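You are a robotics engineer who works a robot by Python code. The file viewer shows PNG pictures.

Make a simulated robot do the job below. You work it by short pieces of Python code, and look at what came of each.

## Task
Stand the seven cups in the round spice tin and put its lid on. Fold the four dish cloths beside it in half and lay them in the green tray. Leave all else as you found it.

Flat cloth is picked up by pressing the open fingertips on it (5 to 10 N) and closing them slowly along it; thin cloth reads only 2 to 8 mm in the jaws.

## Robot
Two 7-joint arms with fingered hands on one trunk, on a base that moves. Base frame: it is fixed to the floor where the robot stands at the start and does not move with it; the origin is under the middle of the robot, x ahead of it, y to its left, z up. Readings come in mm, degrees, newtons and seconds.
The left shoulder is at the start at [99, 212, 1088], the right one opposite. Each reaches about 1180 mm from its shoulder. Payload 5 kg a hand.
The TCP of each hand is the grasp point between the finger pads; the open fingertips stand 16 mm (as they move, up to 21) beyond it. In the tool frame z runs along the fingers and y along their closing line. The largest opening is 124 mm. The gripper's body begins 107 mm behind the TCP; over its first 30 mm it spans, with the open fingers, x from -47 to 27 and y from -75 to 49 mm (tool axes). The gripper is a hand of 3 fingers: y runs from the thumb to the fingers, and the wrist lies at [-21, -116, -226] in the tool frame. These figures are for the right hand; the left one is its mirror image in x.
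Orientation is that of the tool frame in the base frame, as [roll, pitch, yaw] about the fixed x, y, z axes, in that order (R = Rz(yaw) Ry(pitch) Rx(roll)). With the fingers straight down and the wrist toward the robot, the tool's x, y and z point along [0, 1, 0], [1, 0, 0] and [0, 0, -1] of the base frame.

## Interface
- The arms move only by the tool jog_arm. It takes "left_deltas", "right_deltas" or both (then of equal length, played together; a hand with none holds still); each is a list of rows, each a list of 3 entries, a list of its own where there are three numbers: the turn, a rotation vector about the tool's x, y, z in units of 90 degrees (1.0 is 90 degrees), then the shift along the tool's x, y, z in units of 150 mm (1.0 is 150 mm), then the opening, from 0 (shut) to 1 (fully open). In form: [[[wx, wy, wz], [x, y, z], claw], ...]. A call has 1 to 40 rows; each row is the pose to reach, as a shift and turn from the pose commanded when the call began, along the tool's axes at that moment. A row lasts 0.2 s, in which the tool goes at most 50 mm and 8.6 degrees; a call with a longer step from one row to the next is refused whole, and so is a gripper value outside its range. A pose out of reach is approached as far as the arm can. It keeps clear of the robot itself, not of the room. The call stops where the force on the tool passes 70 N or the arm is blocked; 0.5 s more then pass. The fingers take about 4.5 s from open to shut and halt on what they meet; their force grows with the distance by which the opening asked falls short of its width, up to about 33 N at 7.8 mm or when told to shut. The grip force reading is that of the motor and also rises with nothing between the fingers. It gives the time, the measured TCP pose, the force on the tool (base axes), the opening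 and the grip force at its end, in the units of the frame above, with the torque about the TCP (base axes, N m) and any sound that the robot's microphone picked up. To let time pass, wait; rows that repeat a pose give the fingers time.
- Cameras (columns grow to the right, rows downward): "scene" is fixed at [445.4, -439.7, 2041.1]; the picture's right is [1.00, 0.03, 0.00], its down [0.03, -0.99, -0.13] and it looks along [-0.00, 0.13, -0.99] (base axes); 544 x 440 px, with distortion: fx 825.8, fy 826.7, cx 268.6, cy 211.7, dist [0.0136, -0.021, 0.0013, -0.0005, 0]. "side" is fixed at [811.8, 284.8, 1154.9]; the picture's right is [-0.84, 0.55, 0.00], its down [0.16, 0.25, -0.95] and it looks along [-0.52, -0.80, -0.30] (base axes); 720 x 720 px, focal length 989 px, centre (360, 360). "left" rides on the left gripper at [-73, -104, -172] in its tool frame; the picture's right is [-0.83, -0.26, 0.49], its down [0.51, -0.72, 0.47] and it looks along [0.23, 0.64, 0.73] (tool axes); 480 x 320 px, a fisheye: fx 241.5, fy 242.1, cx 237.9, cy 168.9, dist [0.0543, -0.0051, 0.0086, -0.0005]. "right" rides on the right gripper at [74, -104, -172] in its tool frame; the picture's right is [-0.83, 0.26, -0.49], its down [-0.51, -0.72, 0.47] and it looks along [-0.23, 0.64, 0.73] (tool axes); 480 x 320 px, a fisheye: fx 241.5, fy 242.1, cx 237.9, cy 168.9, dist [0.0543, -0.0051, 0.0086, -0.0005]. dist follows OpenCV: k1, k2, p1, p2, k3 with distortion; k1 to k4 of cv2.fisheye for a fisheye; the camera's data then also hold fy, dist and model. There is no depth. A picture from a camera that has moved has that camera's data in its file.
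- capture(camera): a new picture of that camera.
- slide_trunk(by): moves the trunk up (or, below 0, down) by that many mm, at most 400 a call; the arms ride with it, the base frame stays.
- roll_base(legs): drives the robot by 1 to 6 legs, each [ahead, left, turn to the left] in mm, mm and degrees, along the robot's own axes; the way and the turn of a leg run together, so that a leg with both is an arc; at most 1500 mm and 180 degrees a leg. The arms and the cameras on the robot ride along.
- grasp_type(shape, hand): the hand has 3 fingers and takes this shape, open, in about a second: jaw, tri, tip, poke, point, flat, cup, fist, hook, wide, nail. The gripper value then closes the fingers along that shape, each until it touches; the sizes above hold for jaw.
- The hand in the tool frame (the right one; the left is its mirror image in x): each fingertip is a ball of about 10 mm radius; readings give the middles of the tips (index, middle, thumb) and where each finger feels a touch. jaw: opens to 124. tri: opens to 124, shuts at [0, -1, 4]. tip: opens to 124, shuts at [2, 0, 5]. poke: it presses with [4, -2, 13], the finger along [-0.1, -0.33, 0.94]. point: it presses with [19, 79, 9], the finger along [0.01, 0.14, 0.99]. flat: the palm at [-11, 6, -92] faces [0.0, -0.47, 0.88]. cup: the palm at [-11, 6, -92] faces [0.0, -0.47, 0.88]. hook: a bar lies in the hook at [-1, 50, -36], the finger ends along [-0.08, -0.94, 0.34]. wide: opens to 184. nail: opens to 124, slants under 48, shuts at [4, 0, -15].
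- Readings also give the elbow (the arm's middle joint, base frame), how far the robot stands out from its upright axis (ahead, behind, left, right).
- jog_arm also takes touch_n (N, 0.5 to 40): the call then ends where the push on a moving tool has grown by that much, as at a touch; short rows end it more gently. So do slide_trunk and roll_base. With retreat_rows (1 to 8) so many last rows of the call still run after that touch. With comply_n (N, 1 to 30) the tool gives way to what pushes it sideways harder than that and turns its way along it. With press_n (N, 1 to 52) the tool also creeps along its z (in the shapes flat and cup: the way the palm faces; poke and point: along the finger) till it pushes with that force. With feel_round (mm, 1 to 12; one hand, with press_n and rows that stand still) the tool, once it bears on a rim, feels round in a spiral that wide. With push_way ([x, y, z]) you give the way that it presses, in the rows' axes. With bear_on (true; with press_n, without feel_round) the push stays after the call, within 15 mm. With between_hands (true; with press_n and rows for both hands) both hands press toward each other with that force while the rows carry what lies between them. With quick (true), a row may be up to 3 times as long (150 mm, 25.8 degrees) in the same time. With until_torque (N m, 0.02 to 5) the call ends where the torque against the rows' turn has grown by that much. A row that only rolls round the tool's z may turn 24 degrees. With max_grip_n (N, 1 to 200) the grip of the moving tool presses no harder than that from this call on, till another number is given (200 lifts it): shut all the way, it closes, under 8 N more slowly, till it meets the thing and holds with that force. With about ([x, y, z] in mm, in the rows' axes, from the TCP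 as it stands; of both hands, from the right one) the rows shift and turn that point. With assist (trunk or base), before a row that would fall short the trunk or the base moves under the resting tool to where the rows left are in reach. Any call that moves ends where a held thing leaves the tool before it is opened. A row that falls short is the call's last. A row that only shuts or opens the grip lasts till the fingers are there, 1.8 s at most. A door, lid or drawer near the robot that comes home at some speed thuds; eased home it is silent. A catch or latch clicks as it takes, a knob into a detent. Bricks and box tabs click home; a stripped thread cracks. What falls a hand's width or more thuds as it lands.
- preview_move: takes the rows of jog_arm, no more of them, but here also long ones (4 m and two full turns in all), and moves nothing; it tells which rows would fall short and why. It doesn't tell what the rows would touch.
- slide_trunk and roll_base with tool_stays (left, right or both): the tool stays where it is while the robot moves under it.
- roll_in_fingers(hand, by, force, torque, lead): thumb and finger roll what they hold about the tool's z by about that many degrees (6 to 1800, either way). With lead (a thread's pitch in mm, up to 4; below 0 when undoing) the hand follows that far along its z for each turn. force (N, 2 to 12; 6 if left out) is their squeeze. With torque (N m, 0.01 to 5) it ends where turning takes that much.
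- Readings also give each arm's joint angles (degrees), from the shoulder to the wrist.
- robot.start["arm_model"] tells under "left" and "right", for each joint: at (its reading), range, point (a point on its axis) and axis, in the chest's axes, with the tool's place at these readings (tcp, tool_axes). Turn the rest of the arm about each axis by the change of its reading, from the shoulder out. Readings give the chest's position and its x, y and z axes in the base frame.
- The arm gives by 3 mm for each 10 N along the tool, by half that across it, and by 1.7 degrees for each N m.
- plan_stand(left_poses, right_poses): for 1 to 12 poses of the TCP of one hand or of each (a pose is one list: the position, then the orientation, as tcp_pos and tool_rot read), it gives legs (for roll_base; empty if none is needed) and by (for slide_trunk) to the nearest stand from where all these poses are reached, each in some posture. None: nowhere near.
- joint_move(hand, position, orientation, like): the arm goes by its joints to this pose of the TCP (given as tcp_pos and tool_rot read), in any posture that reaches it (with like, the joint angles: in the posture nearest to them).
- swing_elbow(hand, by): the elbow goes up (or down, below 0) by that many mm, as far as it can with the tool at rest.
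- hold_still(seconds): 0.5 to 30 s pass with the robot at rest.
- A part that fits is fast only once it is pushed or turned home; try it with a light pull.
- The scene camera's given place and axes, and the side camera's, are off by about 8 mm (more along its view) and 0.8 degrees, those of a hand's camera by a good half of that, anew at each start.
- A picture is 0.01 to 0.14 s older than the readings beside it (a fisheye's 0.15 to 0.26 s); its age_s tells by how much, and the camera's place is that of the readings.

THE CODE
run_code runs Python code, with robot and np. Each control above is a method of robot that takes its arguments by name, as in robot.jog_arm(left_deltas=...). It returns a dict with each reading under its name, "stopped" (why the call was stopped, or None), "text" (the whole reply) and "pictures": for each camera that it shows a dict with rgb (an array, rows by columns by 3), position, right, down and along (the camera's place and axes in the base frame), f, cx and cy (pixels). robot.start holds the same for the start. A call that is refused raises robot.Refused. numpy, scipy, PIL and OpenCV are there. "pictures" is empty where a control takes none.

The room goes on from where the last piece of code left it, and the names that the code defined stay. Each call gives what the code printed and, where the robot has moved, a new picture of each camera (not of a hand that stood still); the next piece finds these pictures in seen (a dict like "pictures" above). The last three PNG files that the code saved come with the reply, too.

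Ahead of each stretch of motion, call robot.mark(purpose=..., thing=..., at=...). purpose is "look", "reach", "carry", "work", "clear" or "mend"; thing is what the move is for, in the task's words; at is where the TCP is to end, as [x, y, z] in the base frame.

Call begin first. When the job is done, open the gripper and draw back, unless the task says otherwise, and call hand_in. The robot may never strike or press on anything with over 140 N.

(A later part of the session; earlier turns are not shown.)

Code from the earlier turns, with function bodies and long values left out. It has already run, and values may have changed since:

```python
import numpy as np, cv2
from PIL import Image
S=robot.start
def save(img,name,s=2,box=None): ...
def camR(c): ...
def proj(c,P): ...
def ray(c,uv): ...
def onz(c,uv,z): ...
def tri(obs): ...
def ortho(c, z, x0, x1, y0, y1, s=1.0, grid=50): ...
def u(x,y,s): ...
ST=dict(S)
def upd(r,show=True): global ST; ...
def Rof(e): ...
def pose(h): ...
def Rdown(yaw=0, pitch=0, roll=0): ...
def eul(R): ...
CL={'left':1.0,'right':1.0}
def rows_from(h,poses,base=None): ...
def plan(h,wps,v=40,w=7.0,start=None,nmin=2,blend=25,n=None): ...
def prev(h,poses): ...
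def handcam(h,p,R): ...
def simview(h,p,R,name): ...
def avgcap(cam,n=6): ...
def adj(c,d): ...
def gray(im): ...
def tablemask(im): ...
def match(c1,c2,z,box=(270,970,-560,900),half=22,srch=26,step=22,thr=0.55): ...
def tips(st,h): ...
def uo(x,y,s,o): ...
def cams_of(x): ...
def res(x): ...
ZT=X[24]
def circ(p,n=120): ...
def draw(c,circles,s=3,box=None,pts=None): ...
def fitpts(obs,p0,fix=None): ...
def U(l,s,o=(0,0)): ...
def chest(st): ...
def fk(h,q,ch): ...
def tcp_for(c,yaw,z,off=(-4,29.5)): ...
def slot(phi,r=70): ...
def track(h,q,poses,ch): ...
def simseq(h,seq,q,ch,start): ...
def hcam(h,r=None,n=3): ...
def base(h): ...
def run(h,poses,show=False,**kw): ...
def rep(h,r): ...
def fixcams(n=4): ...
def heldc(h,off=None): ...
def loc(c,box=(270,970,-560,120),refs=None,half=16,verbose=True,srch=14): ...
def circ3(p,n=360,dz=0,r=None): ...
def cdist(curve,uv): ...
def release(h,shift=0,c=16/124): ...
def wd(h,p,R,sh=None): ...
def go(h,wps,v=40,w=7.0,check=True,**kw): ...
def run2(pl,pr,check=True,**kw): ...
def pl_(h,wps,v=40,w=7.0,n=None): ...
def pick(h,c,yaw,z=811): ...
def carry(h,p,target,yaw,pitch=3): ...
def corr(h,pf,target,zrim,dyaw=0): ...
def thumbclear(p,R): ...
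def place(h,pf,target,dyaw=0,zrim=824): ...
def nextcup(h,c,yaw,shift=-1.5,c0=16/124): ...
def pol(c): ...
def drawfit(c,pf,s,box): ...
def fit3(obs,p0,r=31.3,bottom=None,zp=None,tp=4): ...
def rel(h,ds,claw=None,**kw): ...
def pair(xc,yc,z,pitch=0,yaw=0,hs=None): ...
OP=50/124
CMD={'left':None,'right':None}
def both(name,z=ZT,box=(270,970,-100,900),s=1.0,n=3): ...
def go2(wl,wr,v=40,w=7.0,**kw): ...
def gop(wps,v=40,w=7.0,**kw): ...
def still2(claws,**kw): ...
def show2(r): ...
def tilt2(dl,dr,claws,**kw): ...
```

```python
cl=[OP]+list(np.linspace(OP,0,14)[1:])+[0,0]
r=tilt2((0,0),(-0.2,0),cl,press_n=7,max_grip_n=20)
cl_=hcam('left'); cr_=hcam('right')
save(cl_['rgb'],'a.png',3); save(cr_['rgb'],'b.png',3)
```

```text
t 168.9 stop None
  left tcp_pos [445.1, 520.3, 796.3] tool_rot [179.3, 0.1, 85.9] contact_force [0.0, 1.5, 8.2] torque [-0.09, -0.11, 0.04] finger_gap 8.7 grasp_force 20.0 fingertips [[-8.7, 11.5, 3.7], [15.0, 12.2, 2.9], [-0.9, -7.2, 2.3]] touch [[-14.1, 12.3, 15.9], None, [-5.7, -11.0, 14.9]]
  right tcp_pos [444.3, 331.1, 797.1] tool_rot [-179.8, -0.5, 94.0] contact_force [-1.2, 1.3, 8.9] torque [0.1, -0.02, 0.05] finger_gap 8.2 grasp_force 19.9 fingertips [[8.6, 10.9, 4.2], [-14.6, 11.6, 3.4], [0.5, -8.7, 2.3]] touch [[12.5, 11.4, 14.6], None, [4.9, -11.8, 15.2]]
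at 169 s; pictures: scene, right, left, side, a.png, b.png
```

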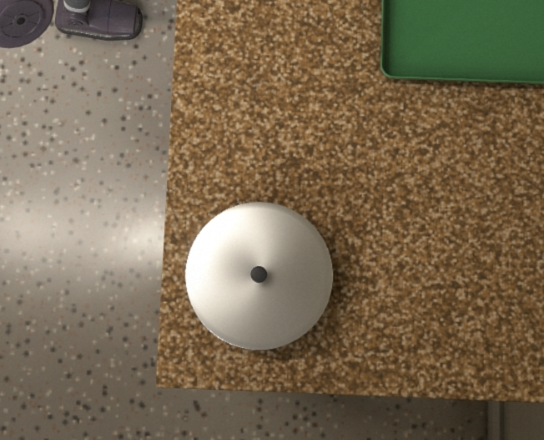

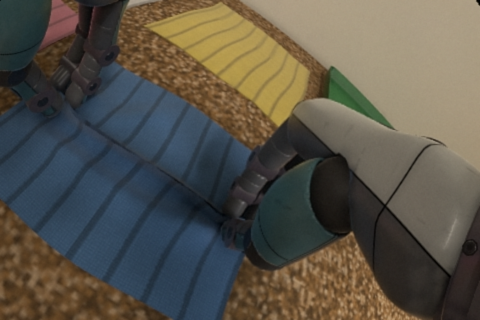

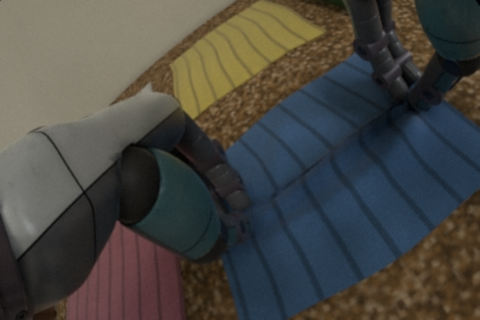

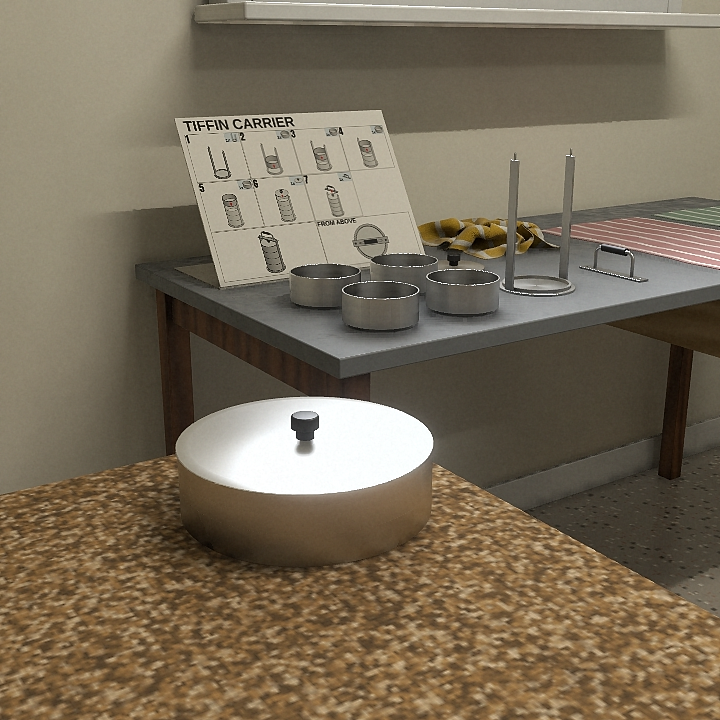

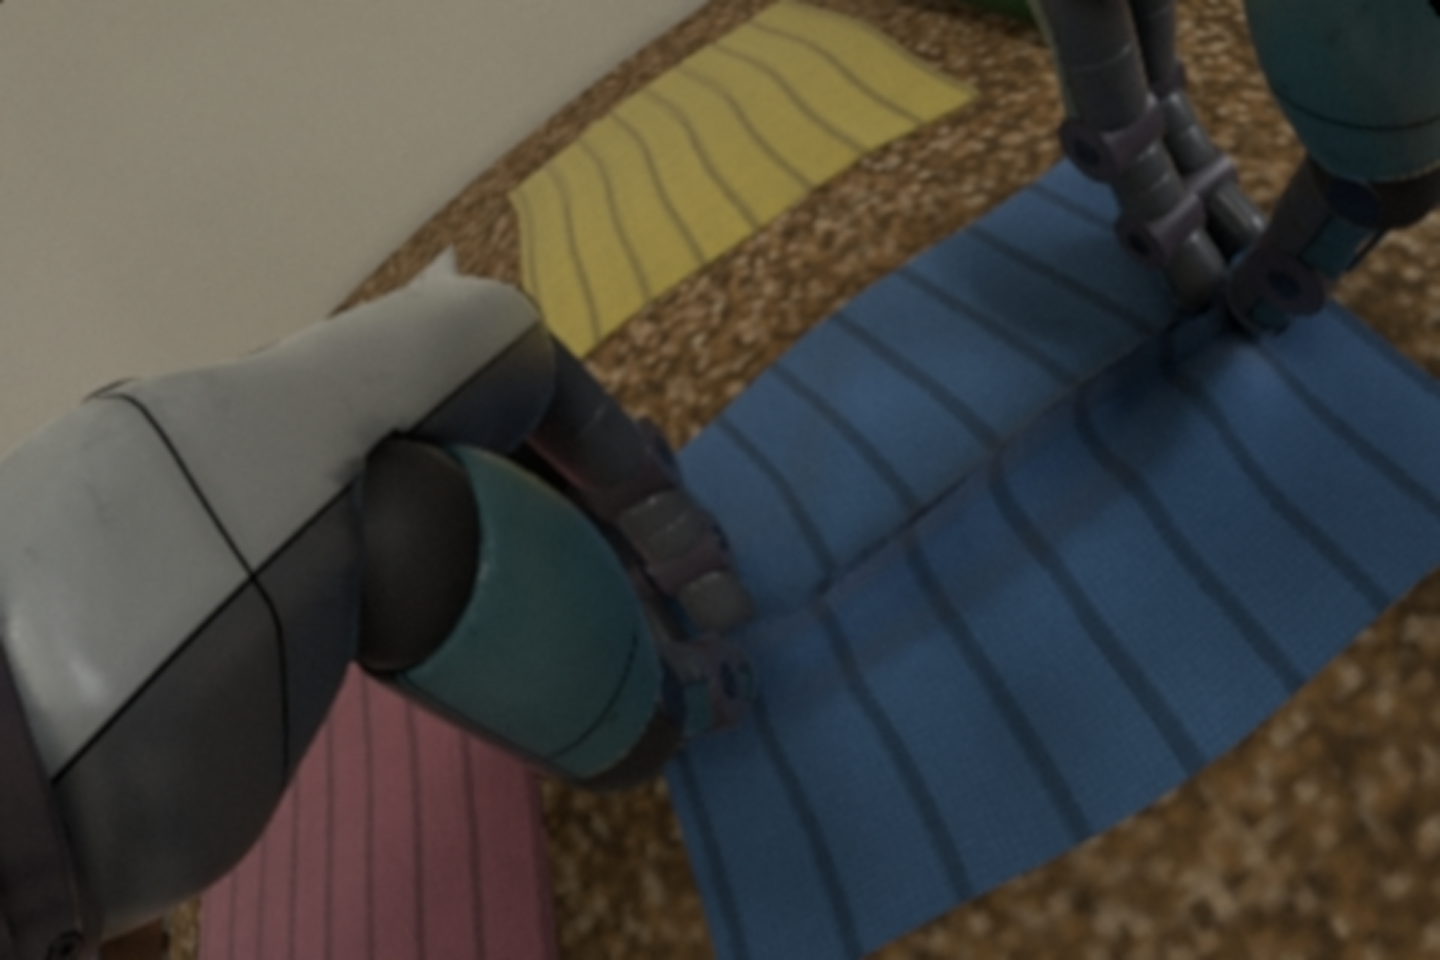

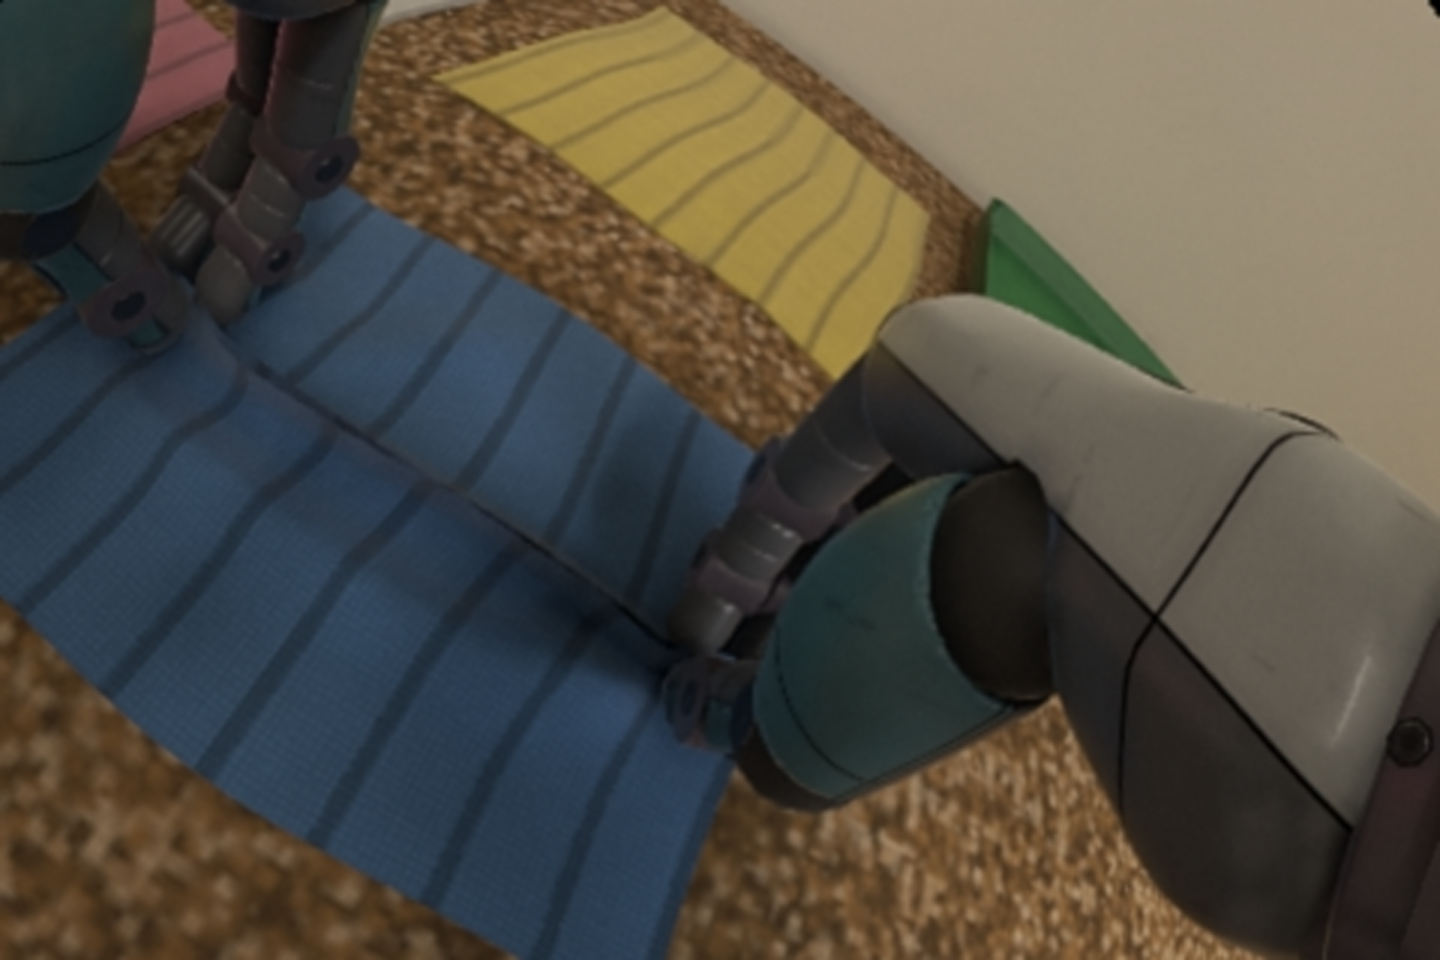

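```python
cl_,cr_=both('a.png',z=782,box=(280,640,250,600),s=2)
print(tri([(cl_,u(995,455,3)),(cr_,u(425,482,3))]),tri([(cl_,u(1082,390,3)),(cr_,u(520,537,3))]))
```

```text
(array([440.9, 425.3, 800. ]), [[0.8, 0.9], [0.6, -1.1]]) (array([441.9, 396.3, 801.1]), [[0.3, 0.3], [0.2, -0.4]])
at 169 s; pictures: a.png
```

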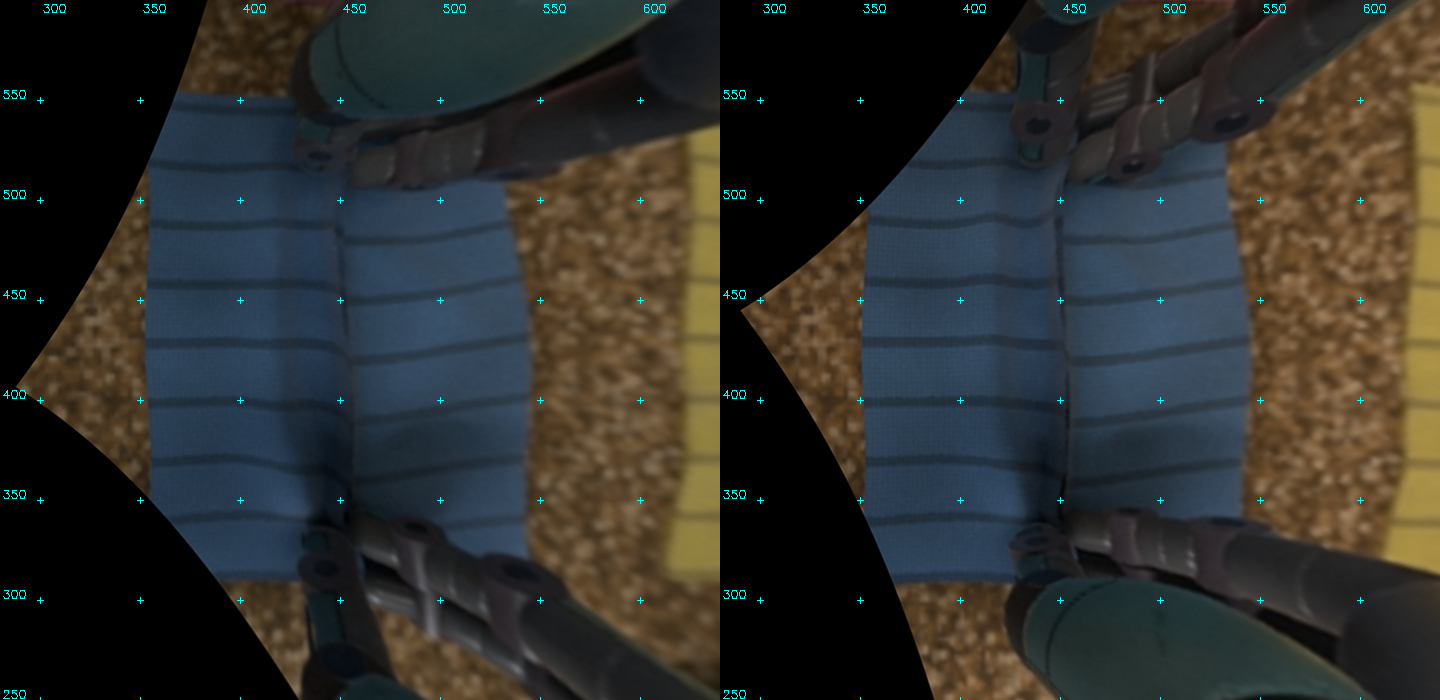

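```python
def unload():
    # commanded pose lies about 2.5 mm under the measured one after pressing
    for h in('left','right'):
        p,R=pose(h); CMD[h]=(p+[0,0,-ST[h+'_contact_force'][2]*0.35],R)
unload()
robot.mark(purpose='carry',thing='blue dish cloth',at=[452,331,930])
r=gop([(pair(445,425.5,820),0,8),(pair(445,425.5,895),0,16),(pair(455,425.5,930),0,20)],v=16)
cl_=hcam('left'); cr_=hcam('right')
save(cl_['rgb'],'a.png',3); save(cr_['rgb'],'b.png',3)
```

```text
left t 171.7 stop None pos [455.5, 520.6, 929.7] rot [-179.6, -0.3, 86.0] F [0.0, -0.5, -0.1] gap 7.0 grip 19.8 tips [[-8.7, 11.5, 3.7], [16.1, 10.9, 3.5], [-0.9, -7.2, 2.3]] elbow [231.9, 977.0, 1126.9]
right pos [456.1, 331.0, 929.9] rot [-179.7, 0.5, 94.2] F [-0.3, 1.2, 0.0] gap 8.1 grip 20.3 tips [[8.6, 10.9, 4.2], [-15.1, 10.9, 3.1], [0.5, -8.7, 2.3]] elbow [112.9, 38.2, 884.8]
at 173 s; pictures: scene, right, left, side, a.png, b.png
```

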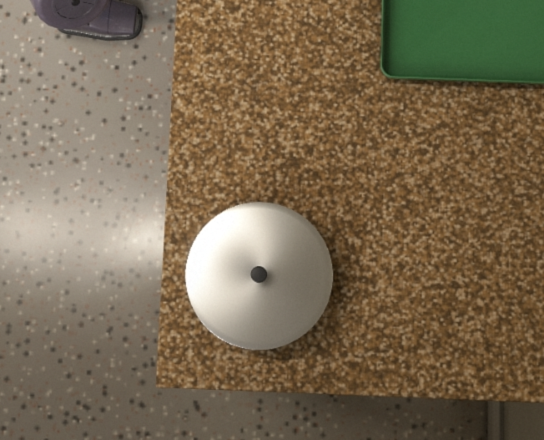

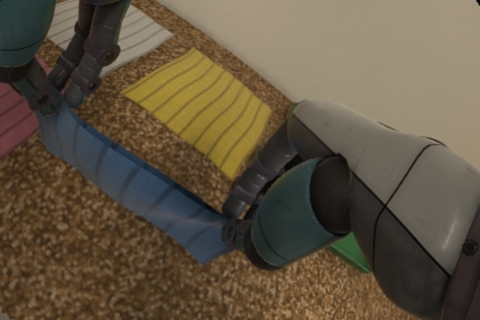

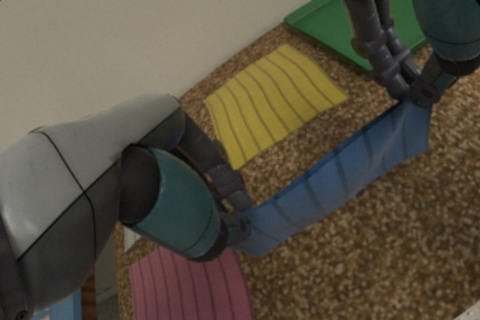

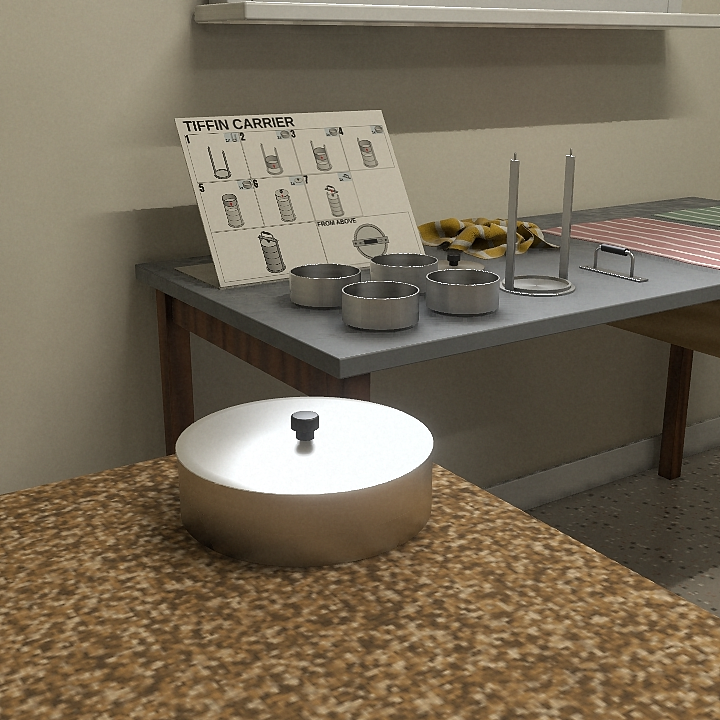

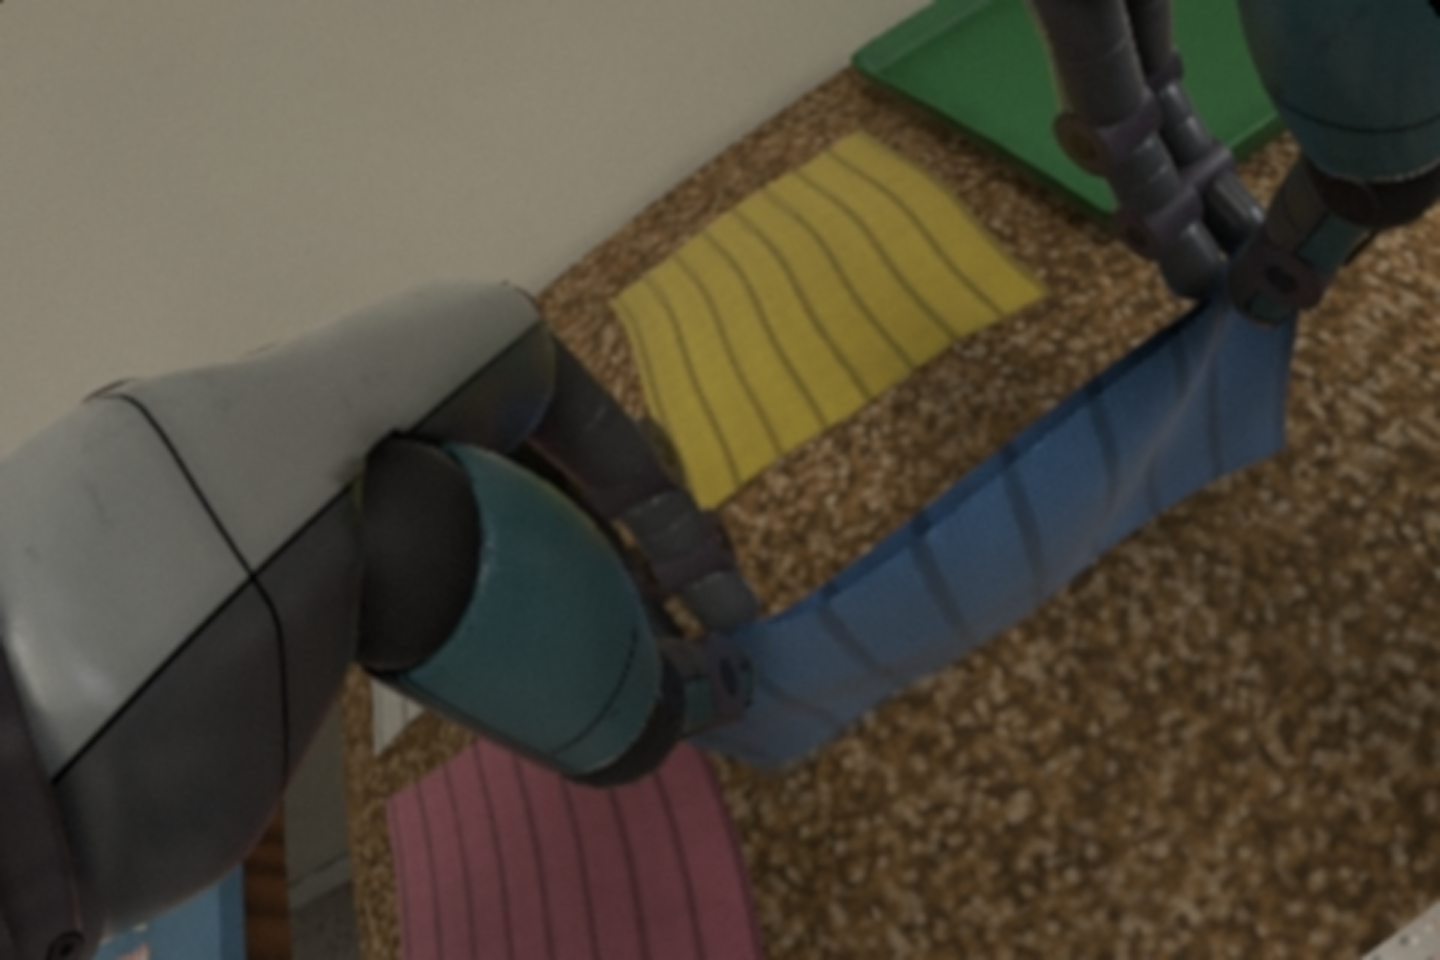

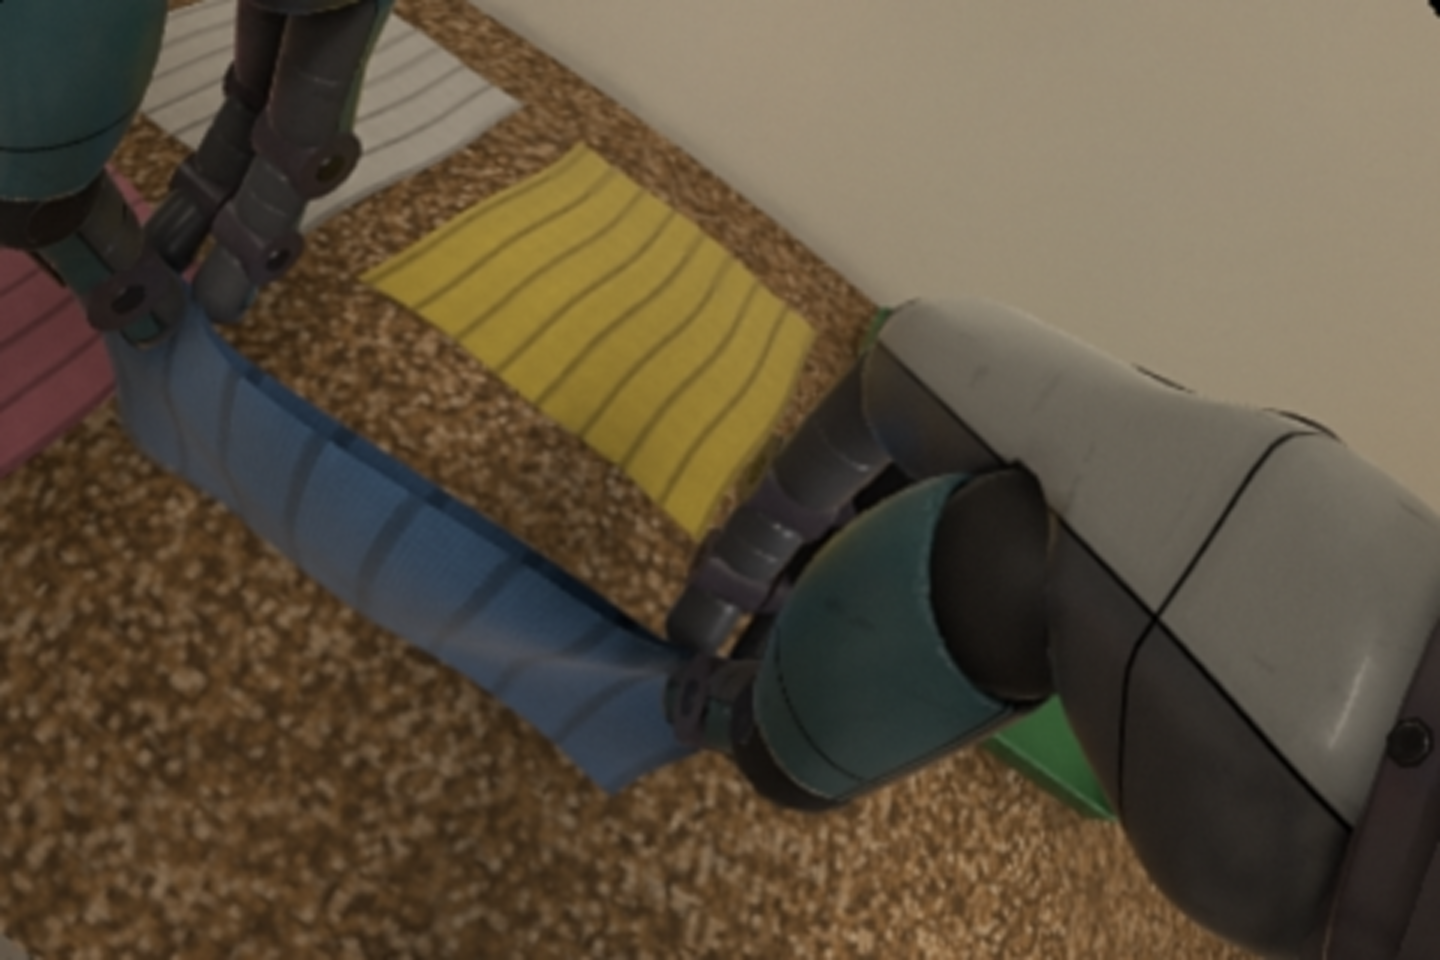

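```python
print('corner R',*tri([(cl_,u(1282,450,3)),(cr_,u(610,795,3))]))
print('mid crest',*tri([(cl_,u(1008,445,3)),(cr_,u(435,492,3))]))
TY=94
robot.mark(purpose='carry',thing='blue dish cloth',at=[785,TY-95,812])
r=gop([(pair(720,135,935,4),0),(pair(870,TY,925,10),0,24),(pair(892,TY,912,12),0,14)],v=32)
cl_=hcam('left'); cr_=hcam('right')
save(cl_['rgb'],'a.png',3); save(cr_['rgb'],'b.png',3)
```

```text
corner R [444.1 309.3 819. ] [[1.0, 1.0], [0.5, -1.3]]
mid crest [450.6 421.2 933.5] [[1.1, 1.4], [0.9, -1.5]]
left t 177.8 stop None pos [892.8, 187.6, 909.6] rot [168.4, -0.2, 86.1] F [-0.1, -2.6, 0.3] gap 7.0 grip 20.9 tips [[-8.7, 11.5, 3.7], [16.1, 10.9, 3.5], [-1.0, -7.0, 1.4]] elbow [447.0, 554.1, 1136.0]
right pos [893.3, -0.4, 913.2] rot [168.5, 0.4, 94.2] F [-0.2, 2.9, -0.4] gap 7.9 grip 19.9 tips [[8.6, 10.9, 4.2], [-15.1, 10.9, 3.1], [0.9, -7.4, 1.9]] elbow [304.0, -33.0, 1015.9]
at 178 s; pictures: scene, right, left, side, a.png, b.png
```

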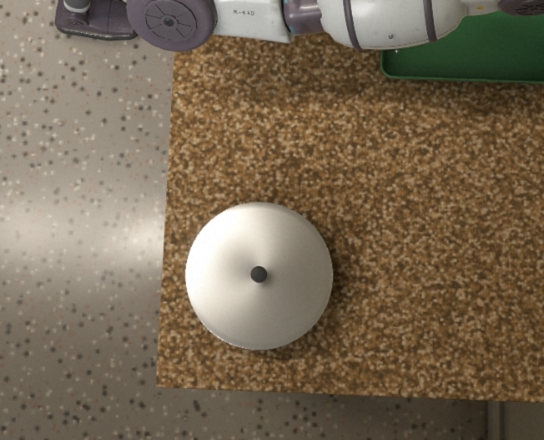

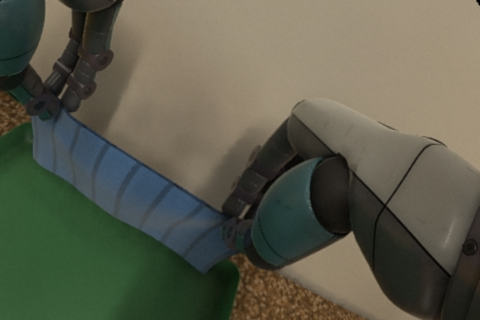

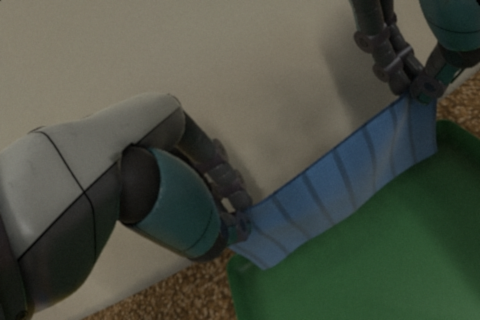

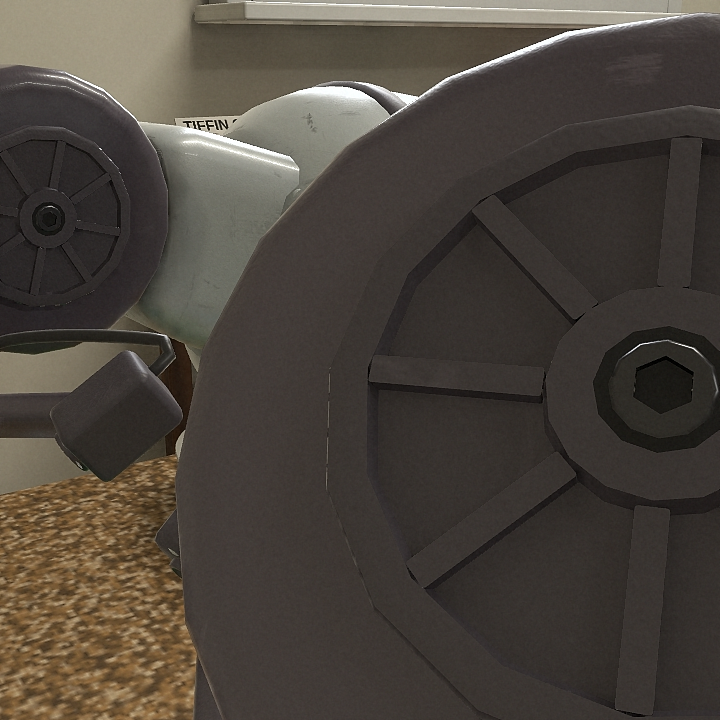

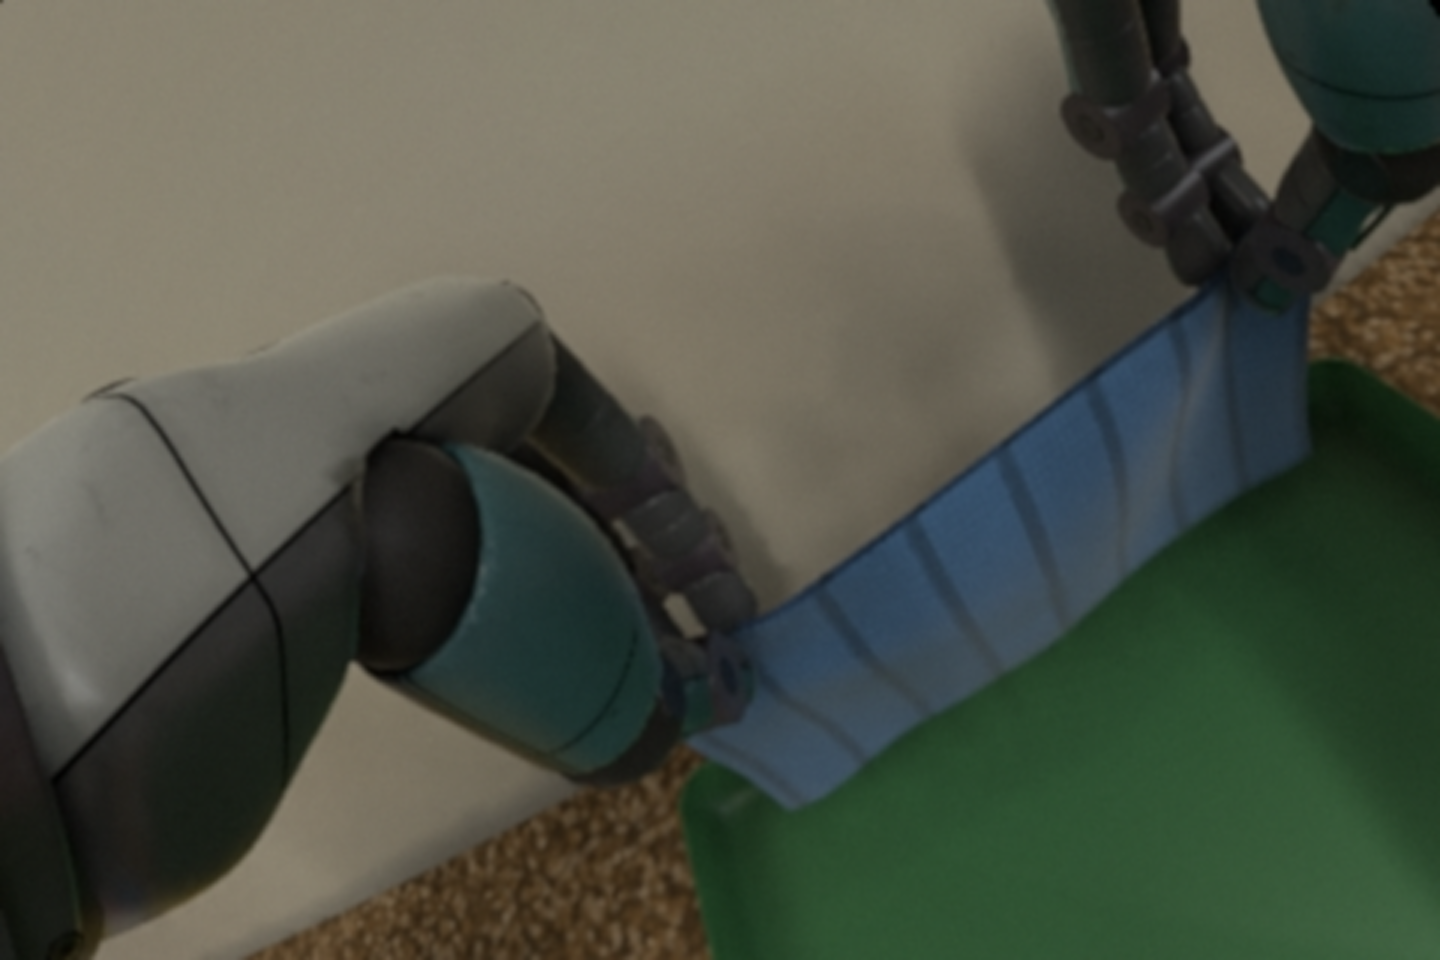

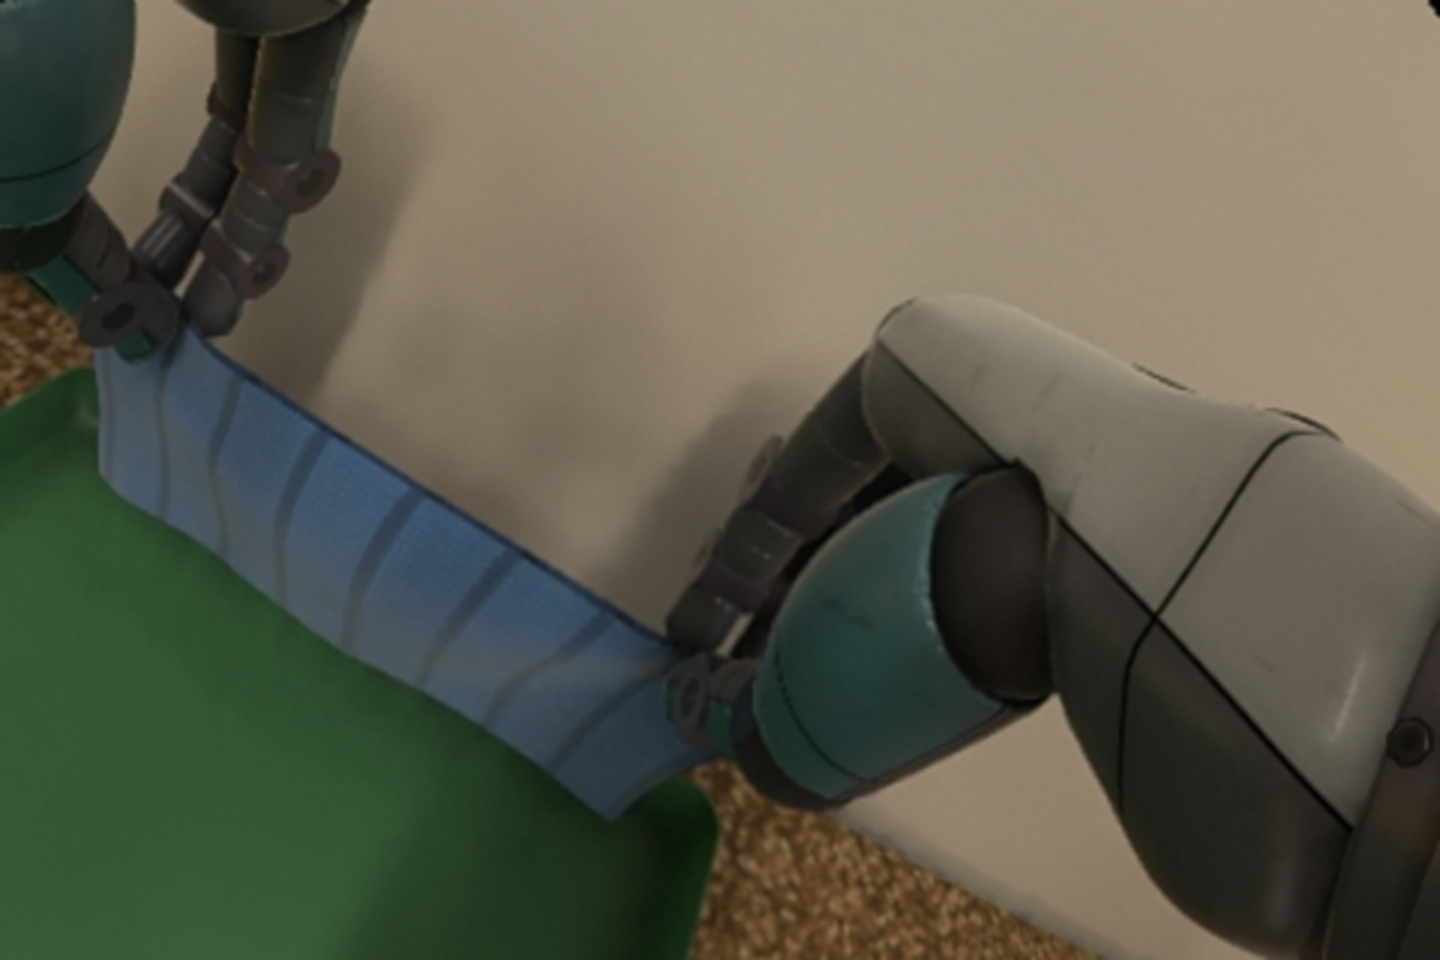

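```python
print('corner R',*tri([(cl_,u(1311,450,3)),(cr_,u(612,822,3))]))
print('corner L',*tri([(cl_,u(795,808,3)),(cr_,u(100,472,3))]))
print('mid',*tri([(cl_,u(1066,630,3)),(cr_,u(347,652,3))]))
print('tray far right',*tri([(cl_,u(1345,358,3)),(cr_,u(712,795,3))]))
print('tray far left',*tri([(cl_,u(688,778,3)),(cr_,u(78,367,3))]))
cl_,cr_=both('a.png',z=805,box=(700,1020,-120,300),s=2)
```

```text
corner R [878.7 -14.9 832.1] [[1.4, 1.3], [0.6, -1.7]]
corner L [878.2 205.9 829. ] [[-0.0, -0.0], [-0.0, 0.0]]
mid [882.6  94.1 828. ] [[0.7, 0.8], [0.5, -0.9]]
tray far right [885.3 -34.7 861.4] [[-1.5, -1.9], [-1.1, 2.0]]
tray far left [888.3 227.1 860.1] [[1.1, 1.3], [0.8, -1.5]]
at 178 s; pictures: a.png
```

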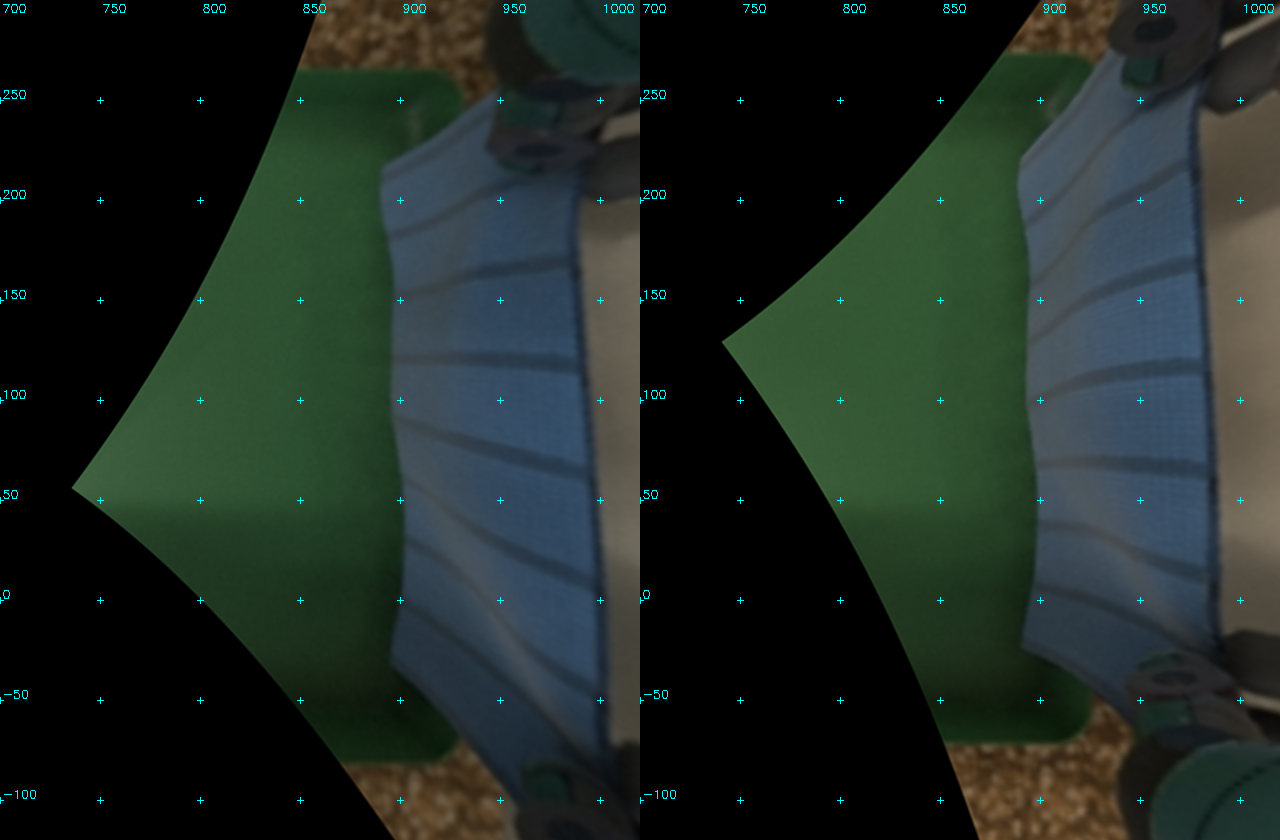

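```python
r=gop([(pair(898,TY,904,13,hs=93.5),0,8),(pair(880,TY,890,15,hs=93.5),0,12),(pair(815,TY,832,22,hs=93.5),0,14),(pair(788,TY,815,25,hs=93.5),0,10)],v=14)
cl_=hcam('left'); cr_=hcam('right')
save(cl_['rgb'],'a.png',3); save(cr_['rgb'],'b.png',3)
_=both('c.png',z=790,box=(660,980,-120,300),s=2)
```

```text
left t 181.4 stop None pos [788.5, 188.4, 812.4] rot [155.4, -0.3, 86.0] F [-0.1, -0.5, 0.2] gap 7.0 grip 19.9 tips [[-9.3, 13.4, 3.5], [16.1, 10.9, 3.5], [-1.0, -7.0, 1.4]] elbow [392.0, 611.9, 1040.0]
right pos [788.3, -0.3, 816.3] rot [155.2, 0.5, 94.0] F [0.4, 1.2, -0.7] gap 7.9 grip 19.9 tips [[7.7, 11.9, 3.5], [-15.1, 10.9, 3.1], [0.9, -7.4, 1.9]] elbow [150.2, -47.9, 931.8]
at 181 s; pictures: scene, right, left, side, a.png, b.png, c.png
```

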